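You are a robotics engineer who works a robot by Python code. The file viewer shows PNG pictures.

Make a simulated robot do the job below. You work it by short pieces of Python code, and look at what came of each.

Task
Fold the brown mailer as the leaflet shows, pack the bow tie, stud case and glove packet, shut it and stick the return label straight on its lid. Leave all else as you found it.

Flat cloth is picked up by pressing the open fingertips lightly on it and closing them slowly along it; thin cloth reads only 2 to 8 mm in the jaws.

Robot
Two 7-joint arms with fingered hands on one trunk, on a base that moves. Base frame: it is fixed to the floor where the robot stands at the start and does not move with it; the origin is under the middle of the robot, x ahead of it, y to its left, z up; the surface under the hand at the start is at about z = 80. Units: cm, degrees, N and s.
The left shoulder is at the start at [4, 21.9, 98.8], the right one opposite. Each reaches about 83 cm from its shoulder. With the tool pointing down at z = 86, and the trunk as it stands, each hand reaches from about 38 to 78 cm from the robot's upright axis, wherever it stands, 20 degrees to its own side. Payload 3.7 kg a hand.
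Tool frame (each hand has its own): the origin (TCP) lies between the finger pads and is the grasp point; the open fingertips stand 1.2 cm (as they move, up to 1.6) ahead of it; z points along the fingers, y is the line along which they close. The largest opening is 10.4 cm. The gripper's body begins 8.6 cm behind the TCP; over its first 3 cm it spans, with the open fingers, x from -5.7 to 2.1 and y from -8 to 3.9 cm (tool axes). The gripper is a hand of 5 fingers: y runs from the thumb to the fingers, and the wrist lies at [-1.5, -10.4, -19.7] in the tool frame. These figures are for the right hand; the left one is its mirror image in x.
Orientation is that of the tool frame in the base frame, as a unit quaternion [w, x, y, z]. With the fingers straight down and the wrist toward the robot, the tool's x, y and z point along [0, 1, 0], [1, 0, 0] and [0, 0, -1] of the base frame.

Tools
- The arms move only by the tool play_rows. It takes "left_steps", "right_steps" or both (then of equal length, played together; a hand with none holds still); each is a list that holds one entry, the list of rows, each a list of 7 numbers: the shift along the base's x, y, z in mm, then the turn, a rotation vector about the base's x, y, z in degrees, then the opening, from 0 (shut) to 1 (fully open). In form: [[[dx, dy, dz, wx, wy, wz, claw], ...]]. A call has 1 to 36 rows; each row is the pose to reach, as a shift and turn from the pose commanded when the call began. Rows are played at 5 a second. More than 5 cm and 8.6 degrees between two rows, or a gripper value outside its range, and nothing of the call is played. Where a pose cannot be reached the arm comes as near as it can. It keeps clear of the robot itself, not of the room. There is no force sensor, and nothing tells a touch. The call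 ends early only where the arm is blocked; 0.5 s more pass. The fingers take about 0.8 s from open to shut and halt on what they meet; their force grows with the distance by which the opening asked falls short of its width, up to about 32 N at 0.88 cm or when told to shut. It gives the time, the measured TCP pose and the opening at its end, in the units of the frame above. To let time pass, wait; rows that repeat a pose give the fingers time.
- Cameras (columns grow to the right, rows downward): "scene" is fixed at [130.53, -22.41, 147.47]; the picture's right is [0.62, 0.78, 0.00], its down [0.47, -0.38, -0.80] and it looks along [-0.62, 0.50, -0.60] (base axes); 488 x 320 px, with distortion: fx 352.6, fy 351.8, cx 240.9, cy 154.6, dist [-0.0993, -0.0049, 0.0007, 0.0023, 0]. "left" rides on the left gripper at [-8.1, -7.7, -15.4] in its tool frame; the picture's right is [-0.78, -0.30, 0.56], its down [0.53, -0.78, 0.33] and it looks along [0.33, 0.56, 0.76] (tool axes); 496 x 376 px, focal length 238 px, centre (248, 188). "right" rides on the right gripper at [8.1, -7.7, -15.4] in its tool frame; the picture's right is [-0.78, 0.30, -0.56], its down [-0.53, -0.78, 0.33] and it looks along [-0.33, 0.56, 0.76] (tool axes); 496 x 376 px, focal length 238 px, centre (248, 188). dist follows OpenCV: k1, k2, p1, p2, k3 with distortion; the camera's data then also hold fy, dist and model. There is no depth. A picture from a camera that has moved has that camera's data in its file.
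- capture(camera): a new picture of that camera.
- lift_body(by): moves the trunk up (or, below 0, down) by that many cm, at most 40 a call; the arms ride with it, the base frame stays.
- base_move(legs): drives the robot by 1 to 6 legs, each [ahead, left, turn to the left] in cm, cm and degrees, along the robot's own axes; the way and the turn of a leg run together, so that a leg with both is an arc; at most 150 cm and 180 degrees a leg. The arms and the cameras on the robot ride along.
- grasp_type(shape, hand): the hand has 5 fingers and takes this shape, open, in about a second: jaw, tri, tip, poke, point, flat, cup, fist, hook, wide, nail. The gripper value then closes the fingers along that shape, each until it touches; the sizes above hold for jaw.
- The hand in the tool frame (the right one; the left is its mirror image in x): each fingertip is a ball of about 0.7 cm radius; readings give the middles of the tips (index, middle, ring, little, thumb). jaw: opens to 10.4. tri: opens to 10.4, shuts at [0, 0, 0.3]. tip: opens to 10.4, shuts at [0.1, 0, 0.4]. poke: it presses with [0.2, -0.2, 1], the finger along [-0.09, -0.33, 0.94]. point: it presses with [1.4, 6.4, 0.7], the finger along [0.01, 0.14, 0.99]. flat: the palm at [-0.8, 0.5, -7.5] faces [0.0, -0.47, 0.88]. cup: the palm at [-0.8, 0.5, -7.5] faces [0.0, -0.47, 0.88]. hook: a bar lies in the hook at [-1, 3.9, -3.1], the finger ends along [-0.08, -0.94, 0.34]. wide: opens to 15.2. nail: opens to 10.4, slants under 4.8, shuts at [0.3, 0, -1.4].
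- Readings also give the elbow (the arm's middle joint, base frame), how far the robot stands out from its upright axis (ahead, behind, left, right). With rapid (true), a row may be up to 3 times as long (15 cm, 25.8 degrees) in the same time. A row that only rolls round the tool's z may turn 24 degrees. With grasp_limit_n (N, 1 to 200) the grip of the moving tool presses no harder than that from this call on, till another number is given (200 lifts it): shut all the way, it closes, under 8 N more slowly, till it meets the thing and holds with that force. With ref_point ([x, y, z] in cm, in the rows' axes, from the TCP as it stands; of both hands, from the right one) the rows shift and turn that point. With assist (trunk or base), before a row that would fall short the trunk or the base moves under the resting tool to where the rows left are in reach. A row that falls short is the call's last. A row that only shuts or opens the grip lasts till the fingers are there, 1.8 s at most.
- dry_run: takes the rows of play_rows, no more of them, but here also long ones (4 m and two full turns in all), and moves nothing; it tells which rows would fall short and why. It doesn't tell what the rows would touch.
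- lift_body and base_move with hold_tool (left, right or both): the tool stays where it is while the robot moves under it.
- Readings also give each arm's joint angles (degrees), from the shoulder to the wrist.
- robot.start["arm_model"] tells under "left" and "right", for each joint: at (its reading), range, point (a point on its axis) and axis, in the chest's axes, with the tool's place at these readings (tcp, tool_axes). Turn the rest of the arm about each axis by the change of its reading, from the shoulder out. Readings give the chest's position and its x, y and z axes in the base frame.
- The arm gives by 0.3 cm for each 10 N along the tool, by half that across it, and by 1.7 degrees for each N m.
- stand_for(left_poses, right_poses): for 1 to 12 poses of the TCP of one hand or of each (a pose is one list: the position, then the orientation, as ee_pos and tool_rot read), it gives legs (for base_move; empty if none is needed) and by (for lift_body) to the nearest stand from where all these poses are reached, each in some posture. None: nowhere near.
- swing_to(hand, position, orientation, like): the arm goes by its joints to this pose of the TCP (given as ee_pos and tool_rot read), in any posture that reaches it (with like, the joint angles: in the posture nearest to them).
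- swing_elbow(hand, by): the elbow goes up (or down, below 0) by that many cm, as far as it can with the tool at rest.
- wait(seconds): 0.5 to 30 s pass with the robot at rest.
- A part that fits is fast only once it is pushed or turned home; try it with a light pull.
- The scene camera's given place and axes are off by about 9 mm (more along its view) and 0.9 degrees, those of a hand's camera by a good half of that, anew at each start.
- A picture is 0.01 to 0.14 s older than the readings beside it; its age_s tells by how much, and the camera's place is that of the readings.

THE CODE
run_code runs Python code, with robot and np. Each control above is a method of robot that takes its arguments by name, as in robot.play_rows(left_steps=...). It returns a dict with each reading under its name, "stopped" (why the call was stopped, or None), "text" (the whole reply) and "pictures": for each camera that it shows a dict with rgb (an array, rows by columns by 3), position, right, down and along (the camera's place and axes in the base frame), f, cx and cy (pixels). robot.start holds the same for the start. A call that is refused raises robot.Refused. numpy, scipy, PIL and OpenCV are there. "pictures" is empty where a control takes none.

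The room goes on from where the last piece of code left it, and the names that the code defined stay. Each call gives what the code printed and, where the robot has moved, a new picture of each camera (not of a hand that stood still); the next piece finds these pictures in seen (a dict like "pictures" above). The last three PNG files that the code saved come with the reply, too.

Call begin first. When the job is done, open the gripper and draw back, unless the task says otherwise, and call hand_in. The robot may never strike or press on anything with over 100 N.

Request:
begin()

```text
The code runs in /workdir/runs/start0.
time_s: 0.0
left_ee_pos: [28.67, 31.56, 103.08]
left_tool_rot: [0.0, 0.707, 0.707, 0.001]
left_finger_gap: 10.36
left_shape: jaw
left_fingertips: [[-0.63, 5.77, 0.27], [1.06, 5.88, 0.37], [2.8, 5.97, 0.02], [4.25, 5.74, -1.92], [-0.06, -5.92, 0.23]]
left_joint angles: [14.7, 102.6, 40.2, 128.8, 110.0, -95.9, 46.5]
left_elbow: [3.55, 52.52, 107.34]
right_ee_pos: [42.21, 5.36, 104.59]
right_tool_rot: [0.001, 0.707, 0.708, -0.001]
right_finger_gap: 10.31
right_shape: jaw
right_fingertips: [[0.63, 5.83, 0.31], [-1.07, 5.8, 0.38], [-2.79, 5.9, 0.01], [-4.27, 5.63, -1.93], [0.0, -5.87, 0.14]]
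right_joint angles: [122.1, 8.2, -77.1, 91.1, -94.7, 102.2, -98.1]
right_elbow: [30.52, -24.5, 115.73]
trunk travel left (down, up): [-22.5, 24.6]
robot x, y, heading: [-0.1, -0.07, 0.1]
stands out: [49.8, 42.8, 60.1, 30.4]
chest position: [0.03, 0.13, 98.71]
chest axes: [[1.0, 0.0, -0.0002], [0.0, 1.0, -0.0019], [0.0002, 0.0019, 1.0]]
at 0 s; pictures: scene, right, left
```

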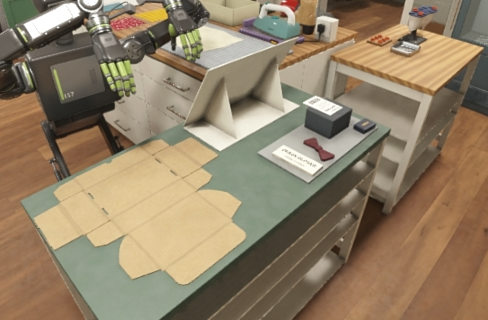

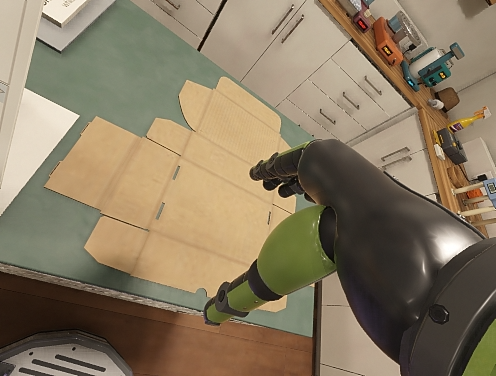

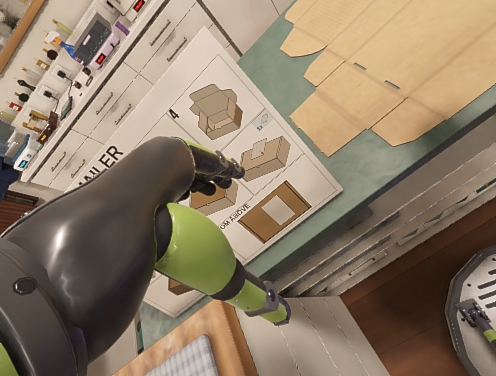

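```python
import numpy as np, cv2
from PIL import Image
print(robot.start.keys())
for k,v in robot.start.items():
    if k not in ('pictures','text'): print(k, v)
for c,p in robot.start['pictures'].items():
    print(c, {k:v for k,v in p.items() if k!='rgb'})
def up(p,name,s=3,box=None):
    im=p['rgb'] if isinstance(p,dict) else p
    if box: im=im[box[1]:box[3],box[0]:box[2]]
    Image.fromarray(cv2.resize(im,None,fx=s,fy=s,interpolation=cv2.INTER_CUBIC)).save(name)
up(robot.start['pictures']['scene'],'scene.png')
up(robot.start['pictures']['left'],'left.png')
up(robot.start['pictures']['right'],'right.png')
```

```text
dict_keys(['stopped', 'text', 'time_s', 'left_ee_pos', 'left_tool_rot', 'left_finger_gap', 'left_shape', 'left_fingertips', 'left_joint angles', 'left_elbow', 'right_ee_pos', 'right_tool_rot', 'right_finger_gap', 'right_shape', 'right_fingertips', 'right_joint angles', 'right_elbow', 'trunk travel left (down, up)', 'robot x, y, heading', 'stands out', 'chest position', 'chest axes', 'pictures', 'arm_model'])
stopped None
time_s 0.0
left_ee_pos [28.67, 31.56, 103.08]
left_tool_rot [0.0, 0.707, 0.707, 0.001]
left_finger_gap 10.36
left_shape jaw
left_fingertips [[-0.63, 5.77, 0.27], [1.06, 5.88, 0.37], [2.8, 5.97, 0.02], [4.25, 5.74, -1.92], [-0.06, -5.92, 0.23]]
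left_joint angles [14.7, 102.6, 40.2, 128.8, 110.0, -95.9, 46.5]
left_elbow [3.55, 52.52, 107.34]
right_ee_pos [42.21, 5.36, 104.59]
right_tool_rot [0.001, 0.707, 0.708, -0.001]
right_finger_gap 10.31
right_shape jaw
right_fingertips [[0.63, 5.83, 0.31], [-1.07, 5.8, 0.38], [-2.79, 5.9, 0.01], [-4.27, 5.63, -1.93], [0.0, -5.87, 0.14]]
right_joint angles [122.1, 8.2, -77.1, 91.1, -94.7, 102.2, -98.1]
right_elbow [30.52, -24.5, 115.73]
trunk travel left (down, up) [-22.5, 24.6]
robot x, y, heading [-0.1, -0.07, 0.1]
stands out [49.8, 42.8, 60.1, 30.4]
chest position [0.03, 0.13, 98.71]
chest axes [[1.0, 0.0, -0.0002], [0.0, 1.0, -0.0019], [0.0002, 0.0019, 1.0]]
arm_model {'left': {'at': [14.72, 102.6, 40.23, 128.83, 110.04, -95.91, 46.47], 'range': [[-66.0, 170.0], [-23.0, 147.0], [-147.0, 147.0], [2.0, 144.0], [-164.0, 164.0], [-115.0, 115.0], [-172.0, 172.0]], 'point': [[3.98, 14.88, 0.09], [3.98, 21.73, 0.1], [3.45, 31.01, 2.13], [3.38, 52.39, 8.46], [8.56, 46.96, 14.41], [18.22, 32.57, 24.22], [21.53, 32.58, 19.83]], 'axis': [[0.0, -1.0, -0.0019], [0.9671, -0.0005, 0.2543], [0.0555, -0.9755, -0.2129], [0.8141, 0.1676, -0.556], [-0.4851, 0.7226, -0.4925], [-0.5788, -0.6875, -0.4385], [-0.602, -0.0024, 0.7985]], 'slides': [False, False, False, False, False, False, False], 'tcp': [28.67, 31.13, 4.49], 'tool_axes': [[-0.0001, 1.0, 0.003], [1.0, 0.0001, 0.0003], [0.0003, 0.003, -1.0]]}, 'right': {'at': [122.07, 8.16, -77.12, 91.12, -94.75, 102.19, -98.07], 'range': [[-66.0, 170.0], [-23.0, 147.0], [-147.0, 147.0], [2.0, 144.0], [-164.0, 164.0], [-115.0, 115.0], [-172.0, 172.0]], 'point': [[3.98, -15.25, 0.03], [3.98, -22.1, 0.02], [11.96, -23.46, 5.02], [30.58, -24.7, 17.21], [32.09, -15.89, 20.65], [31.75, 3.37, 25.71], [35.06, 3.38, 21.32]], 'axis': [[0.0, -1.0, -0.0019],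 [0.5311, 0.0016, -0.8473], [0.8387, -0.1428, 0.5255], [-0.5445, -0.2221, 0.8088], [-0.0175, 0.9671, 0.2538], [-0.7906, 0.142, -0.5956], [0.602, 0.0022, -0.7985]], 'slides': [False, False, False, False, False, False, False], 'tcp': [42.19, 4.92, 5.99], 'tool_axes': [[-0.0001, 1.0, 0.0027], [1.0, 0.0001, 0.0002], [0.0002, 0.0027, -1.0]]}}
scene {'position': array([130.53, -22.41, 147.47]), 'right': array([0.6228, 0.7824, 0.    ]), 'down': array([ 0.4729, -0.3765, -0.7966]), 'along': array([-0.6232,  0.4962, -0.6045]), 'f': 352.6, 'cx': 240.9, 'cy': 154.6, 'fy': 351.8, 'dist': array([-0.0993, -0.0049,  0.0007,  0.0023,  0.    ]), 'model': 'radial', 'age_s': 0.109}
right {'position': array([ 34.46,  13.47, 120.03]), 'right': array([ 0.296 , -0.775 ,  0.5584]), 'down': array([-0.7771, -0.5353, -0.3312]), 'along': array([ 0.5555, -0.3358, -0.7606]), 'f': 238.3, 'cx': 248.0, 'cy': 188.0, 'age_s': 0.121}
left {'position': array([ 21.01,  23.46, 118.62]), 'right': array([-0.2971, -0.7759, -0.5565]), 'down': array([-0.7775,  0.5349, -0.3307]), 'along': array([ 0.5543,  0.3345, -0.7622]), 'f': 238.3, 'cx': 248.0, 'cy': 188.0, 'age_s': 0.098}
at 0 s; pictures: scene.png, left.png, right.png
```

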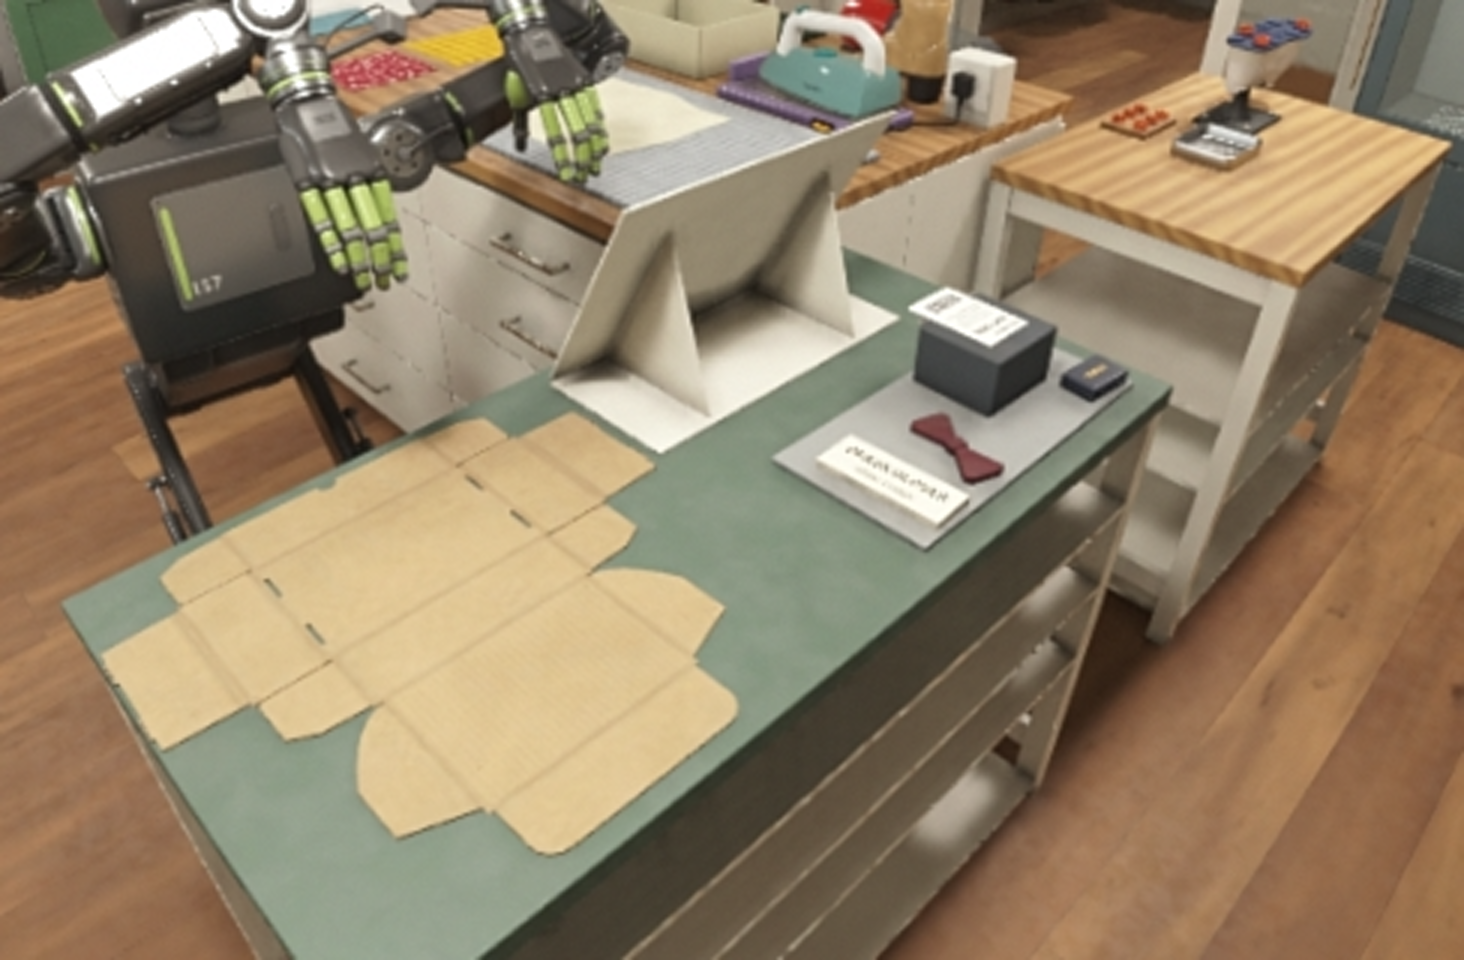

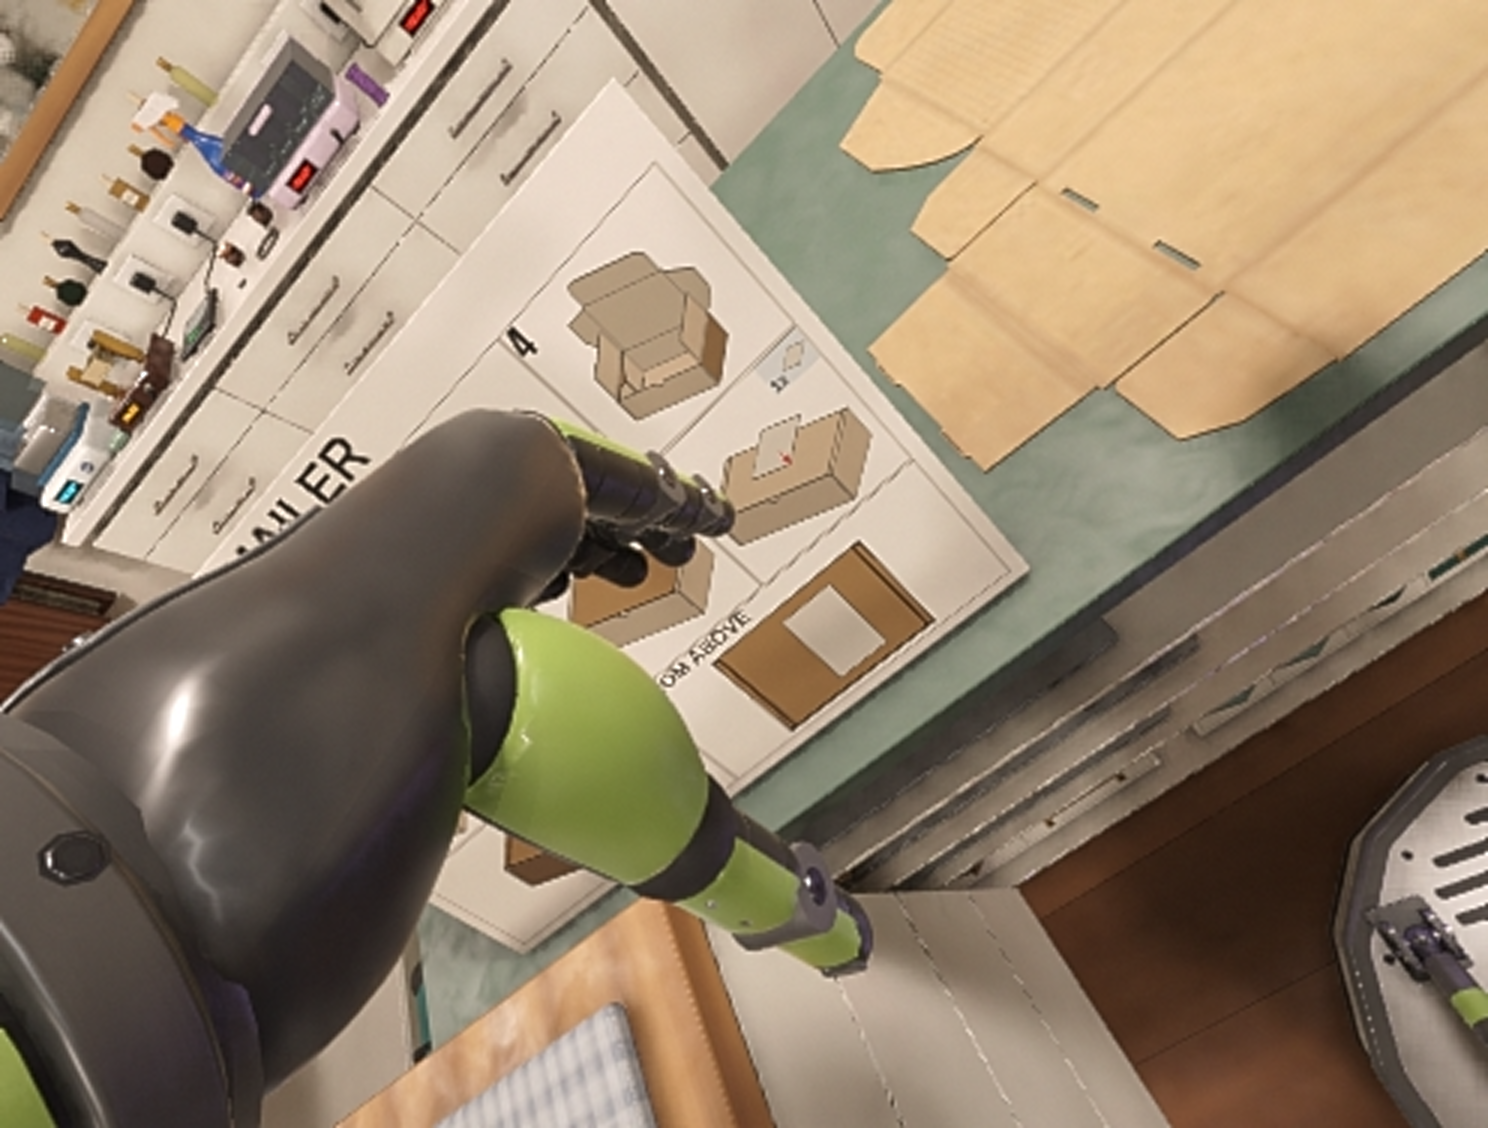

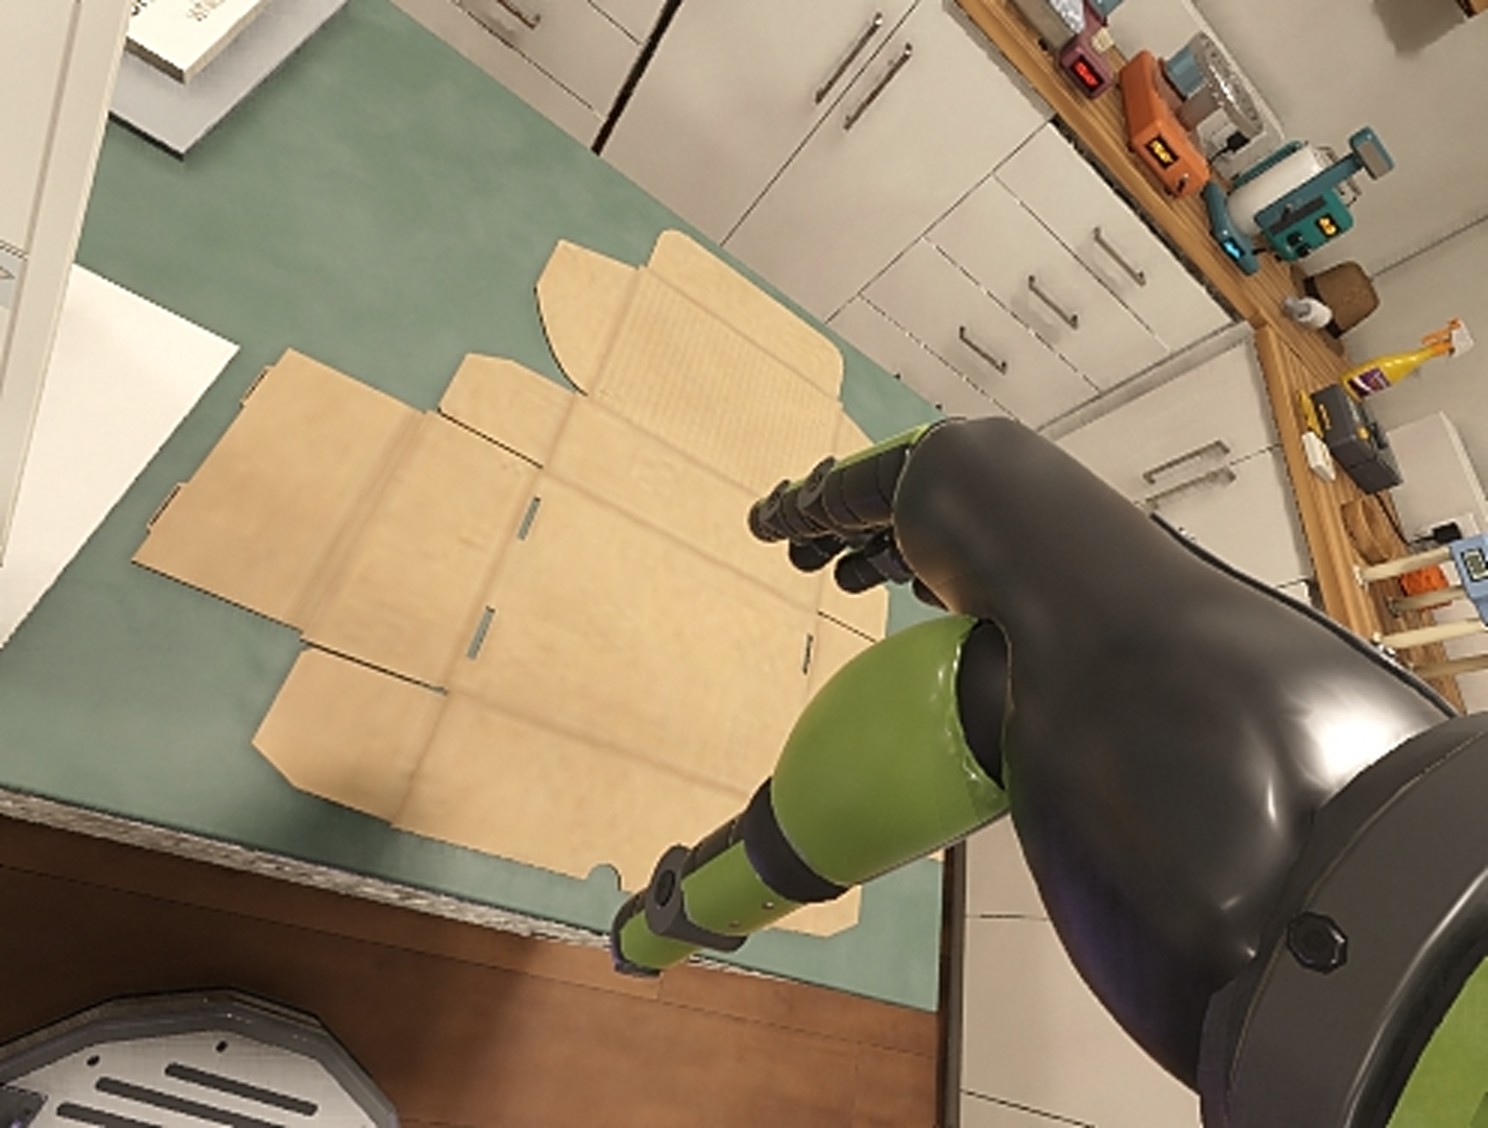

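```python
from scipy.spatial.transform import Rotation as Rot, Slerp
from PIL import ImageDraw
def q2R(q): return Rot.from_quat([q[1],q[2],q[3],q[0]]).as_matrix()
def R2q(R):
    q=Rot.from_matrix(R).as_quat(); return [float(q[3]),float(q[0]),float(q[1]),float(q[2])]
def camR(p): return np.array([p['right'],p['down'],p['along']],float)
def proj(p,X):
    X=np.asarray(X,float); c=(X-np.array(p['position']))@camR(p).T
    x=c[...,0]/c[...,2]; y=c[...,1]/c[...,2]
    if 'dist' in p:
        k1,k2,p1,p2,k3=p['dist']; r2=x*x+y*y; f=1+k1*r2+k2*r2*r2+k3*r2**3
        x,y=x*f+2*p1*x*y+p2*(r2+2*x*x), y*f+p1*(r2+2*y*y)+2*p2*x*y
    uv=np.stack([p['f']*x+p['cx'],p.get('fy',p['f'])*y+p['cy']],-1)
    uv[c[...,2]<=0]=-1e4
    return uv
def ray(p,uv):
    x=(uv[0]-p['cx'])/p['f']; y=(uv[1]-p['cy'])/p.get('fy',p['f'])
    if 'dist' in p:
        K=np.array([[p['f'],0,p['cx']],[0,p['fy'],p['cy']],[0,0,1]])
        x,y=cv2.undistortPoints(np.array([[uv]],float),K,np.array(p['dist']))[0,0]
    d=np.array([x,y,1.])@camR(p); return d/np.linalg.norm(d)
def bp(p,uv,z=80.):
    d=ray(p,uv); o=np.array(p['position'],float); return o+d*(z-o[2])/d[2]
def tri(*obs):
    A=np.zeros((3,3)); b=np.zeros(3)
    for p,uv in obs:
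        d=ray(p,uv); M=np.eye(3)-np.outer(d,d); A+=M; b+=M@np.array(p['position'])
    return np.linalg.solve(A,b)
def top(p,name,xr=(25,95),yr=(-45,75),z=80.,s=10,grid=5):
    # image: up = +x, left = +y
    xs=xr[1]-(np.arange(int((xr[1]-xr[0])*s))+.5)/s; ys=yr[1]-(np.arange(int((yr[1]-yr[0])*s))+.5)/s
    X=np.stack(list(np.meshgrid(xs,ys,indexing='ij'))+[np.full((len(xs),len(ys)),z)],-1)
    uv=proj(p,X).astype(np.float32)
    im=cv2.remap(p['rgb'],uv[...,0],uv[...,1],cv2.INTER_CUBIC)
    I=Image.fromarray(im)
    if grid:
        d=ImageDraw.Draw(I,'RGBA')
        for x in np.arange(np.ceil(xr[0]/grid)*grid,xr[1],grid):
            v=(xr[1]-x)*s; d.line([(0,v),(I.width,v)],fill=(0,0,255,60)); d.text((2,v),'%g'%x,fill=(255,0,0,255))
        for y in np.arange(np.ceil(yr[0]/grid)*grid,yr[1],grid):
            u=(yr[1]-y)*s; d.line([(u,0),(u,I.height)],fill=(0,0,255,60)); d.text((u+2,2),'%g'%y,fill=(255,0,0,255))
    if name: I.save(name)
    return np.array(I)
P0=robot.start['pictures']
top(P0['scene'],'a.png',yr=(-50,80),s=11);top(P0['right'],'b.png',yr=(-45,35),s=15)
```

```text
at 0 s; pictures: a.png, b.png
```

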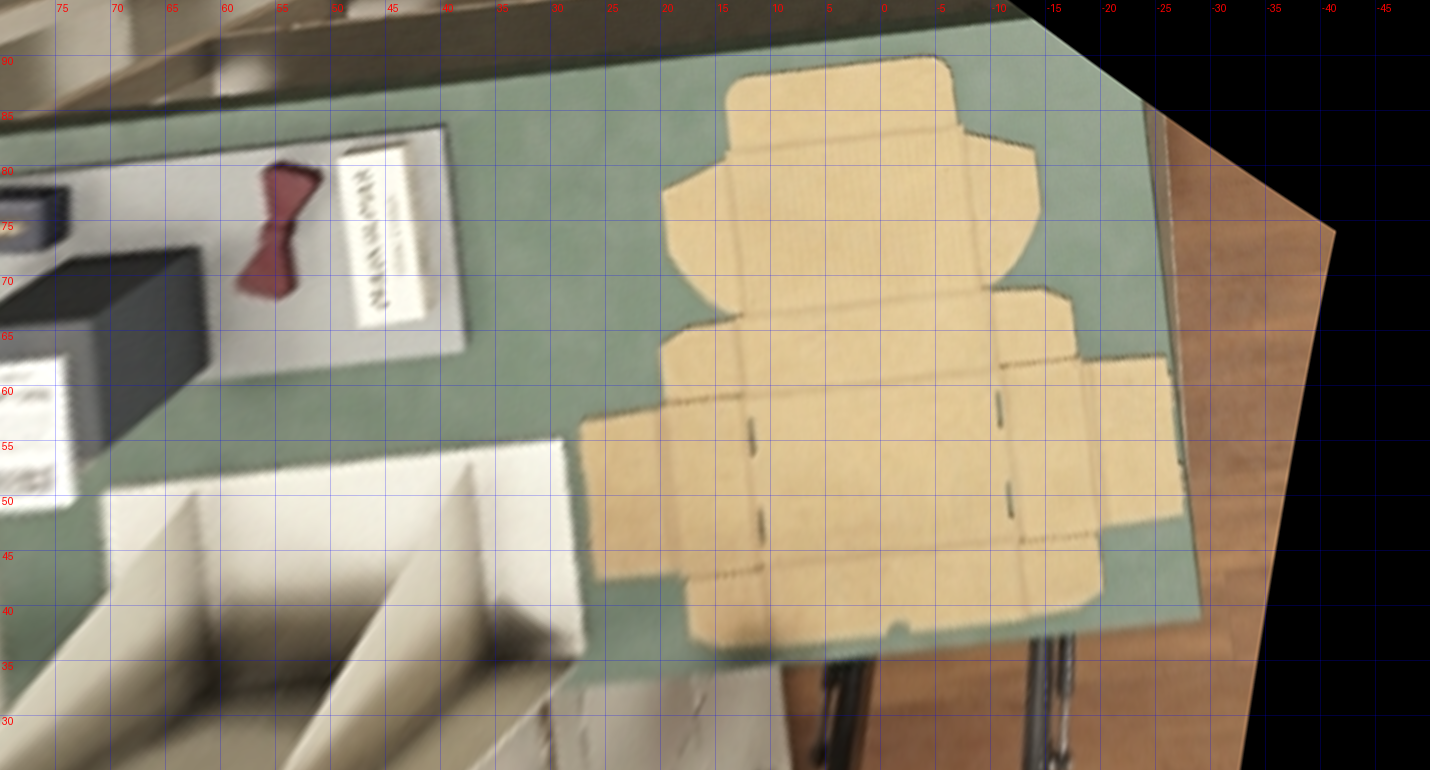

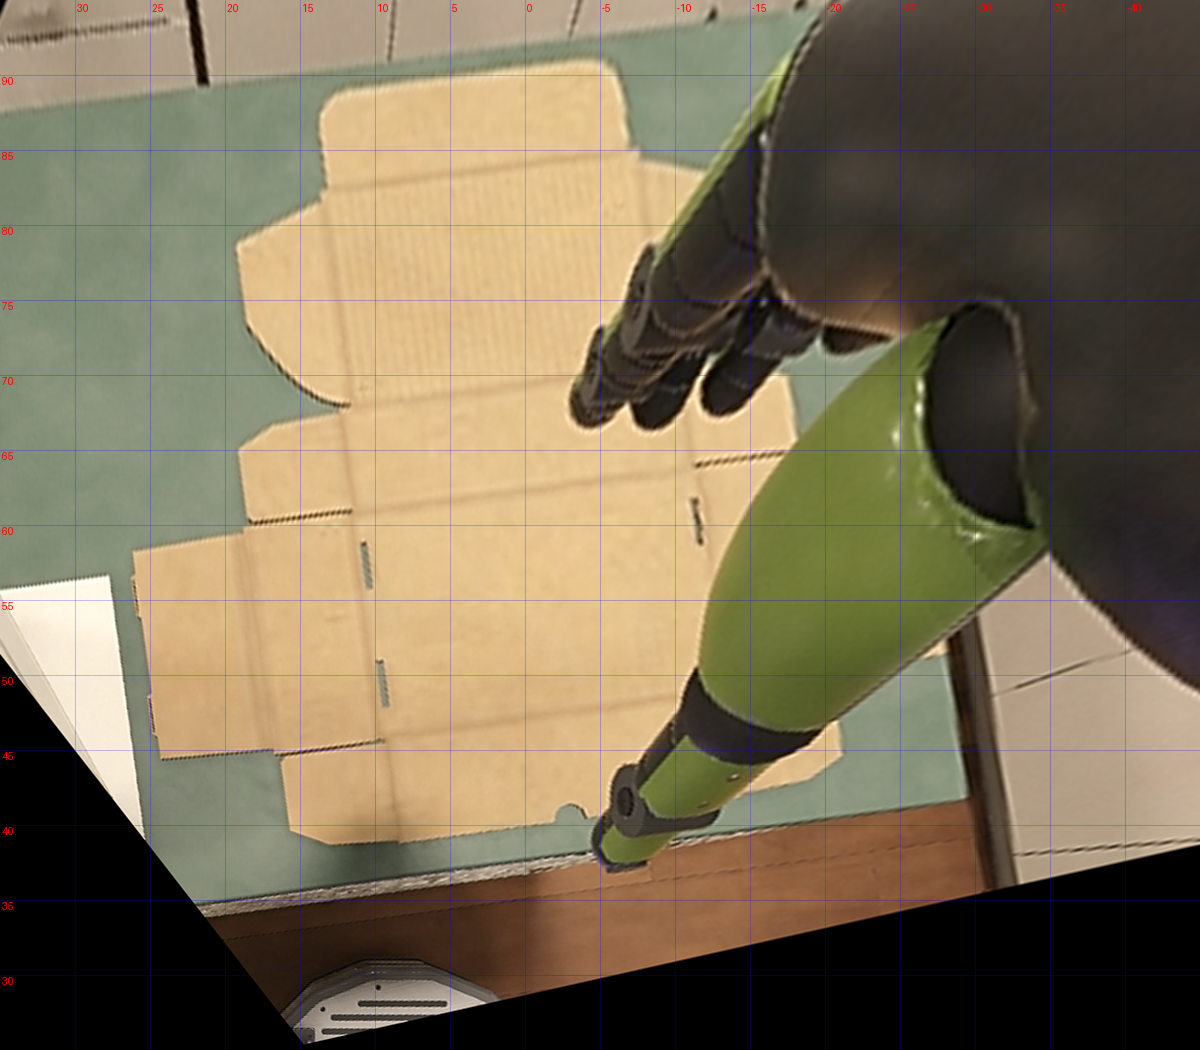

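```python
import time
last=dict(robot.start)
cmd={h:[np.array(last[h+'_ee_pos'],float),q2R(last[h+'_tool_rot']),1.0] for h in('left','right')}
def meas(h,r=None):
    r=r or last; return np.array(r[h+'_ee_pos'],float),q2R(r[h+'_tool_rot'])
def upd(r):
    for k,v in r.items():
        if k!='pictures': last[k]=v
    return r
def sync(h):
    p,R=meas(h); cmd[h][0]=p; cmd[h][1]=R
def rv(v): return Rot.from_rotvec(np.radians(np.array(v,float))).as_matrix()
def Rx(a): return rv([a,0,0])
def Ry(a): return rv([0,a,0])
def Rz(a): return rv([0,0,a])
def ang(A,B): return np.degrees(Rot.from_matrix(A@B.T).magnitude())
RD=np.array([[0,1,0],[1,0,0],[0,0,-1.]])  # fingers down
def fill(h,wps):
    cur=list(cmd[h]); out=[]
    for w in wps:
        w=list(w)+[None]*(3-len(w))
        cur=[np.array(w[0],float) if w[0] is not None else cur[0], w[1] if w[1] is not None else cur[1], w[2] if w[2] is not None else cur[2]]
        out.append(cur)
    return out
def interp(a,b,t):
    d=Rot.from_matrix(b[1]@a[1].T).as_rotvec()
    return [a[0]+(b[0]-a[0])*t, Rot.from_rotvec(d*t).as_matrix()@a[1], a[2]+(b[2]-a[2])*t]
def dense(W,v,w,cl=0.35):
    hs=list(W); F={h:fill(h,W[h]) for h in hs}; n=len(F[hs[0]]); out={h:[] for h in hs}
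    prev={h:list(cmd[h]) for h in hs}
    for i in range(n):
        k=1
        for h in hs:
            a,b=prev[h],F[h][i]
            k=max(k,int(np.ceil(np.linalg.norm(b[0]-a[0])/v-1e-6)),int(np.ceil(ang(a[1],b[1])/w-1e-6)),int(np.ceil(abs(a[2]-b[2])/cl-1e-6)))
        for h in hs:
            out[h]+=[interp(prev[h],F[h][i],(j+1)/k) for j in range(k)]; prev[h]=F[h][i]
    return out
def rows(h,ps):
    return [[*map(float,(p[0]-cmd[h][0])*10),*map(float,np.degrees(Rot.from_matrix(p[1]@cmd[h][1].T).as_rotvec())),float(np.clip(p[2],0,1))] for p in ps]
def status(hs=('left','right')):
    for h in hs:
        p,R=meas(h); print(h,'pos',p.round(2),'err',(p-cmd[h][0]).round(2),'rot err %.1f'%ang(R,cmd[h][1]),'gap',last[h+'_finger_gap'],'J',last[h+'_joint angles'],'elb',last[h+'_elbow'])
def go(left=None,right=None,v=3.,w=7.,quiet=False,**kw):
    W={h:x for h,x in(('left',left),('right',right)) if x is not None}
    D=dense(W,v,w); n=len(next(iter(D.values())))
    for i in range(0,n,36):
        a={h+'_steps':[rows(h,D[h][i:i+36])] for h in D}
        r=upd(robot.play_rows(**a,**kw))
        for h in D: cmd[h]=list(D[h][i:i+36][-1])
        if r['stopped']:
            print('STOPPED',r['stopped']); print(r['text'][:600]); status(D)
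            for h in D: sync(h)
            return False
    if not quiet: status(D)
    return True
def dry(left=None,right=None,v=8.,w=20.):
    W={h:x for h,x in(('left',left),('right',right)) if x is not None}
    D=dense(W,v,w,cl=1)
    r=robot.dry_run(**{h+'_steps':[rows(h,D[h])] for h in D}); return r['text']
def cap(c): return robot.capture(camera=c)['pictures'][c]
print(dry(left=[([25,44,112],RD)]))
go(left=[([25,31.5,112],RD),([25,46,112],RD)])
p=cap('left'); up(p,'a.png')
print(last['text'])
```

```text
every row is in reach
left fingertips at the last pose, as now bent (base frame): [[30.8, 43.2, 111.8], [30.9, 44.9, 111.7], [31.0, 46.6, 112.1], [30.7, 48.2, 114.0], [19.1, 43.8, 111.9]]
left pos [ 25.01  45.87 112.15] err [ 0.01 -0.13  0.15] rot err 0.1 gap 10.38 J [29.9, 101.6, 35.0, 98.3, 106.8, -115.0, 16.3] elb [1.99, 53.14, 106.3]
time_s: 3.0
left_ee_pos: [25.01, 45.87, 112.15]
left_tool_rot: [0.001, 0.707, 0.707, 0.0]
left_finger_gap: 10.38
left_shape: jaw
left_fingertips: [[-0.63, 5.77, 0.27], [1.06, 5.88, 0.37], [2.8, 5.97, 0.02], [4.25, 5.74, -1.92], [-0.06, -5.92, 0.23]]
left_joint angles: [29.9, 101.6, 35.0, 98.3, 106.8, -115.0, 16.3]
left_elbow: [1.99, 53.14, 106.3]
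right_ee_pos: [42.19, 5.34, 104.62]
right_tool_rot: [0.001, 0.707, 0.708, -0.001]
right_finger_gap: 10.31
right_shape: jaw
right_fingertips: [[0.63, 5.83, 0.31], [-1.07, 5.8, 0.38], [-2.79, 5.9, 0.01], [-4.27, 5.63, -1.93], [0.0, -5.87, 0.14]]
right_joint angles: [122.1, 8.2, -77.1, 91.2, -94.7, 102.2, -98.1]
right_elbow: [30.52, -24.5, 115.73]
left joints allow a turn about the tool's z of: [80.0, -100.0]
trunk travel left (down, up): [-22.5, 24.6]
robot x, y, heading: [-0.1, -0.07, 0.1]
stands out: [49.8, 42.8, 59.4, 30.4]
chest position: [0.01, 0.15, 98.74]
chest axes: [[1.0, 0.0, 0.0], [0.0, 1.0, -0.0021], [0.0, 0.0021, 1.0]]
at 3 s; pictures: scene, left, a.png
```

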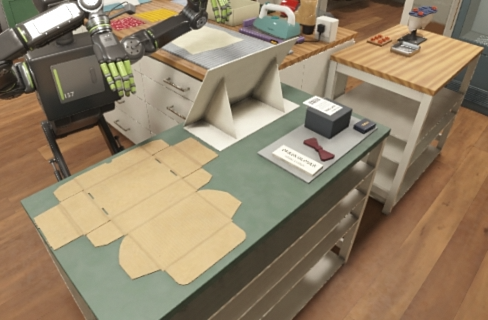

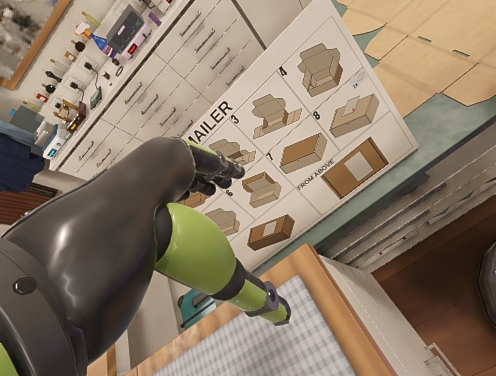

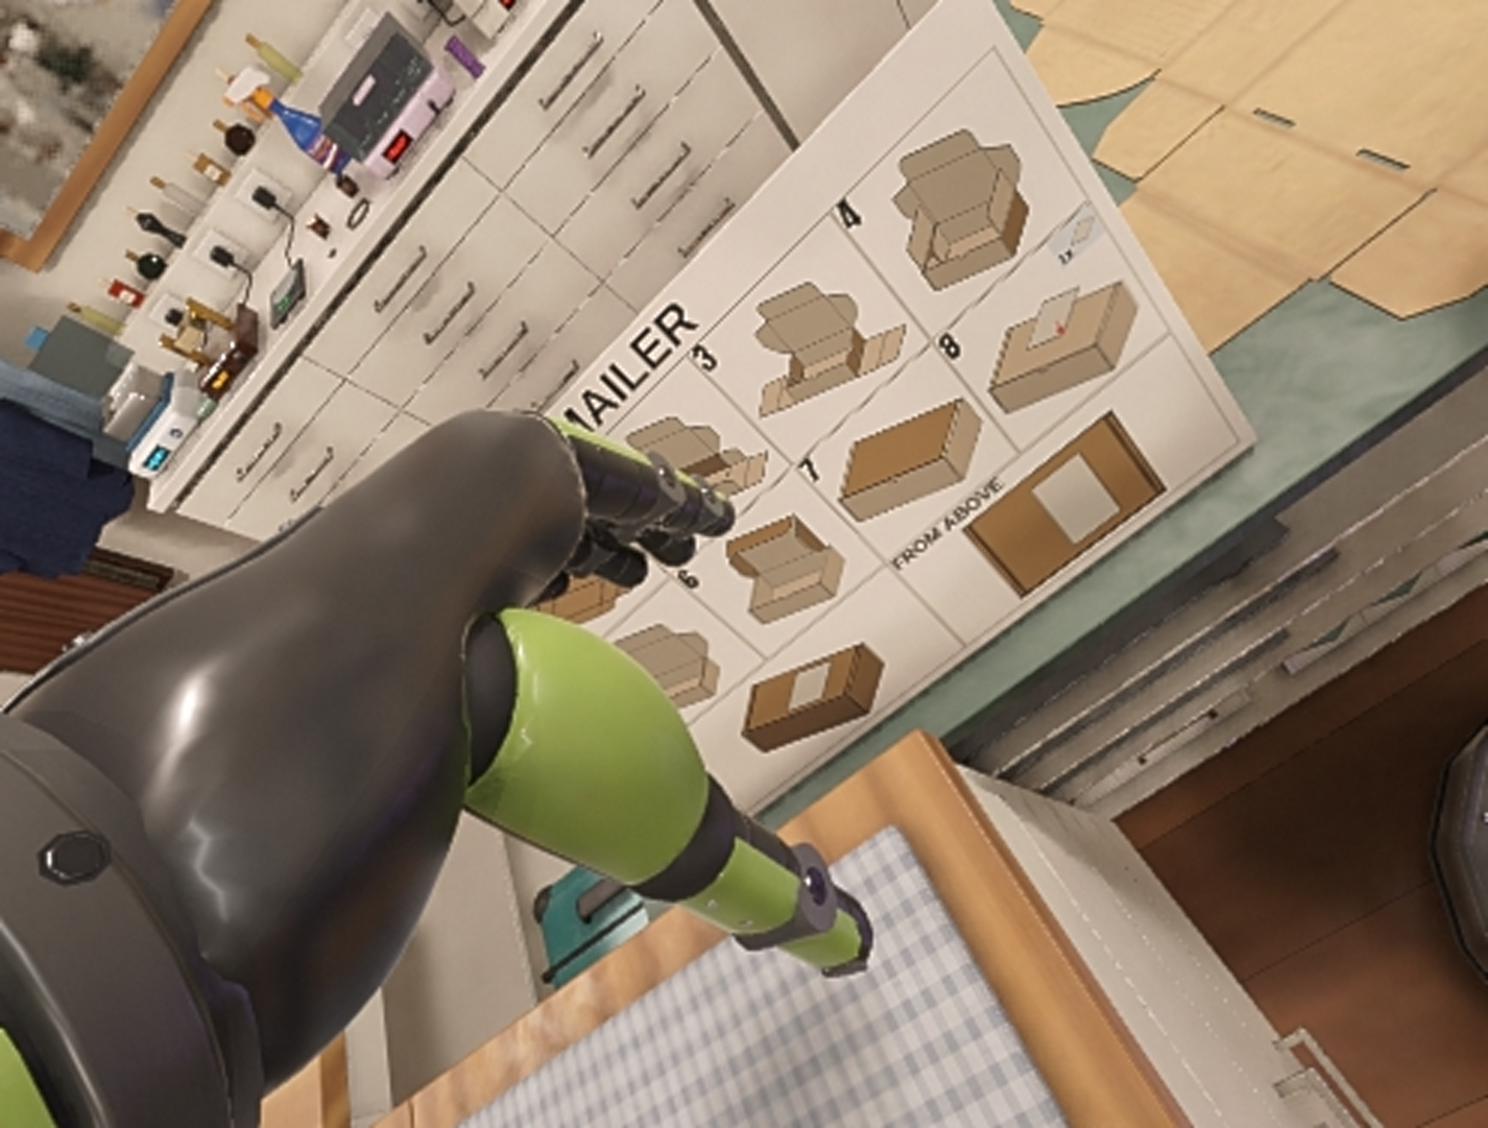

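```python
pL1=p
print(dry(left=[([28,66,108],Rz(15)@RD)]))
go(left=[([28,66,110],Rz(15)@RD)])
pL2=cap('left'); up(pL2,'a.png')
```

```text
every row is in reach
left fingertips at the last pose, as now bent (base frame): [[33.8, 66.8, 107.8], [33.4, 68.4, 107.7], [33.1, 70.1, 108.1], [32.4, 71.5, 110.0], [22.3, 64.3, 107.9]]
left pos [ 27.98  65.95 110.4 ] err [-0.02 -0.05  0.4 ] rot err 0.3 gap 10.38 J [27.2, 111.4, 10.4, 61.4, 100.1, -96.9, -12.5] elb [0.32, 51.38, 110.23]
at 5 s; pictures: scene, left, a.png
```

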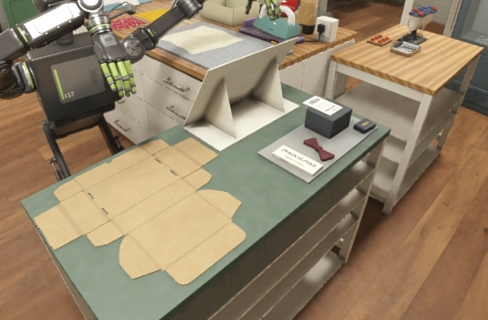

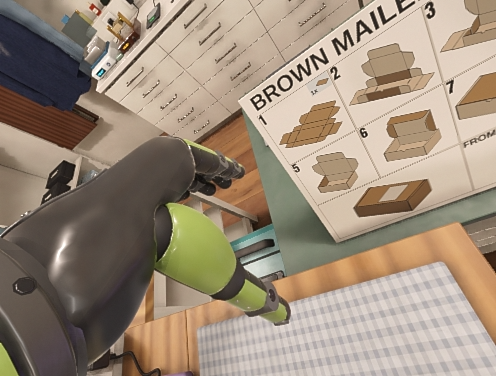

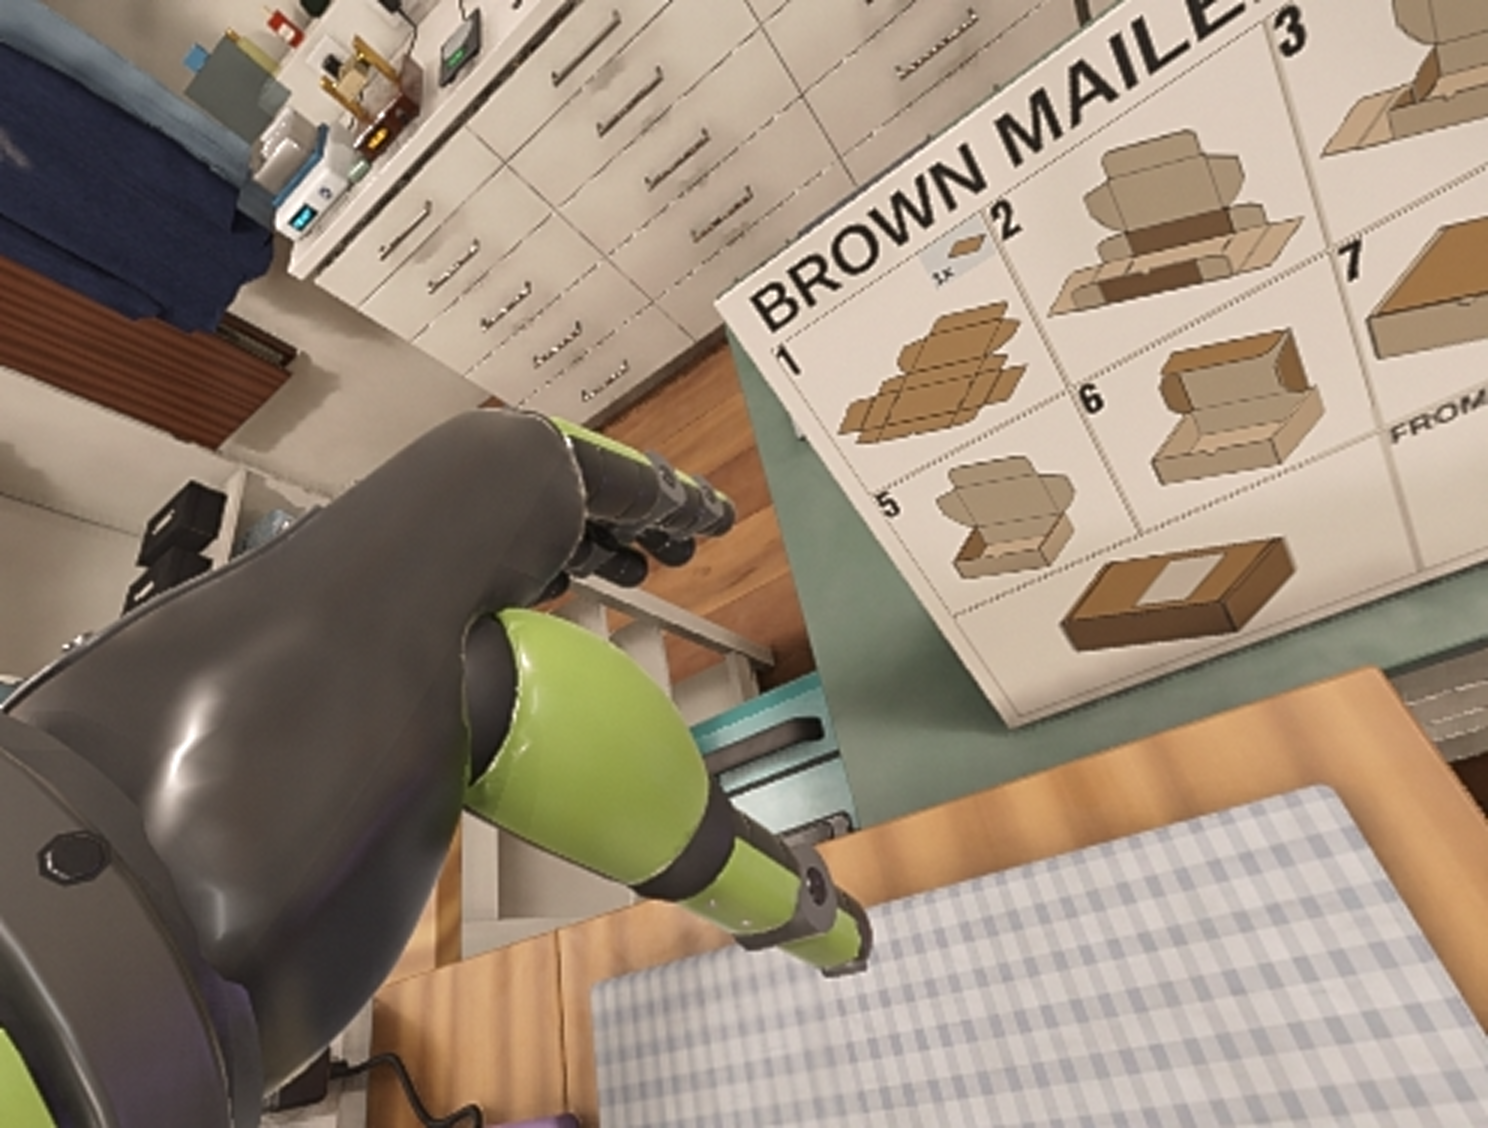

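```python
S0=P0['scene']; L0=P0['left']; R0=P0['right']
f3=lambda a,b:((a-1)/3,(b-1)/3)
BL=tri((pL2,f3(1012,727)),(L0,f3(525,955)))
BR=tri((pL1,f3(1257,443)),(L0,f3(1028,572)),(S0,f3(552,372)))
TR=tri((L0,f3(617,78)),(S0,f3(624,208)))
TL=tri((pL2,f3(715,298)),(S0,f3(893,113)))
print(BL,BR,TR,TL)
def rect(p,O,U,V,W,H):
    a,b=np.meshgrid(np.linspace(0,1,W),np.linspace(0,1,H))
    X=O+a[...,None]*U+b[...,None]*V; uv=proj(p,X).astype(np.float32)
    return cv2.remap(p['rgb'],uv[...,0],uv[...,1],cv2.INTER_CUBIC)
for n,p in(('a',pL2),('b',pL1),('c',L0)):
    Image.fromarray(rect(p,TL,BR-BL,BL-TL,1500,1100)).save(n+'.png')
```

```text
[31.99854686 65.92637752 80.76712401] [37.02438498 25.3544569  82.50256507] [ 52.54000857  27.09389704 107.06270431] [ 47.66842892  68.41722397 106.56722912]
at 5 s; pictures: a.png, b.png, c.png
```

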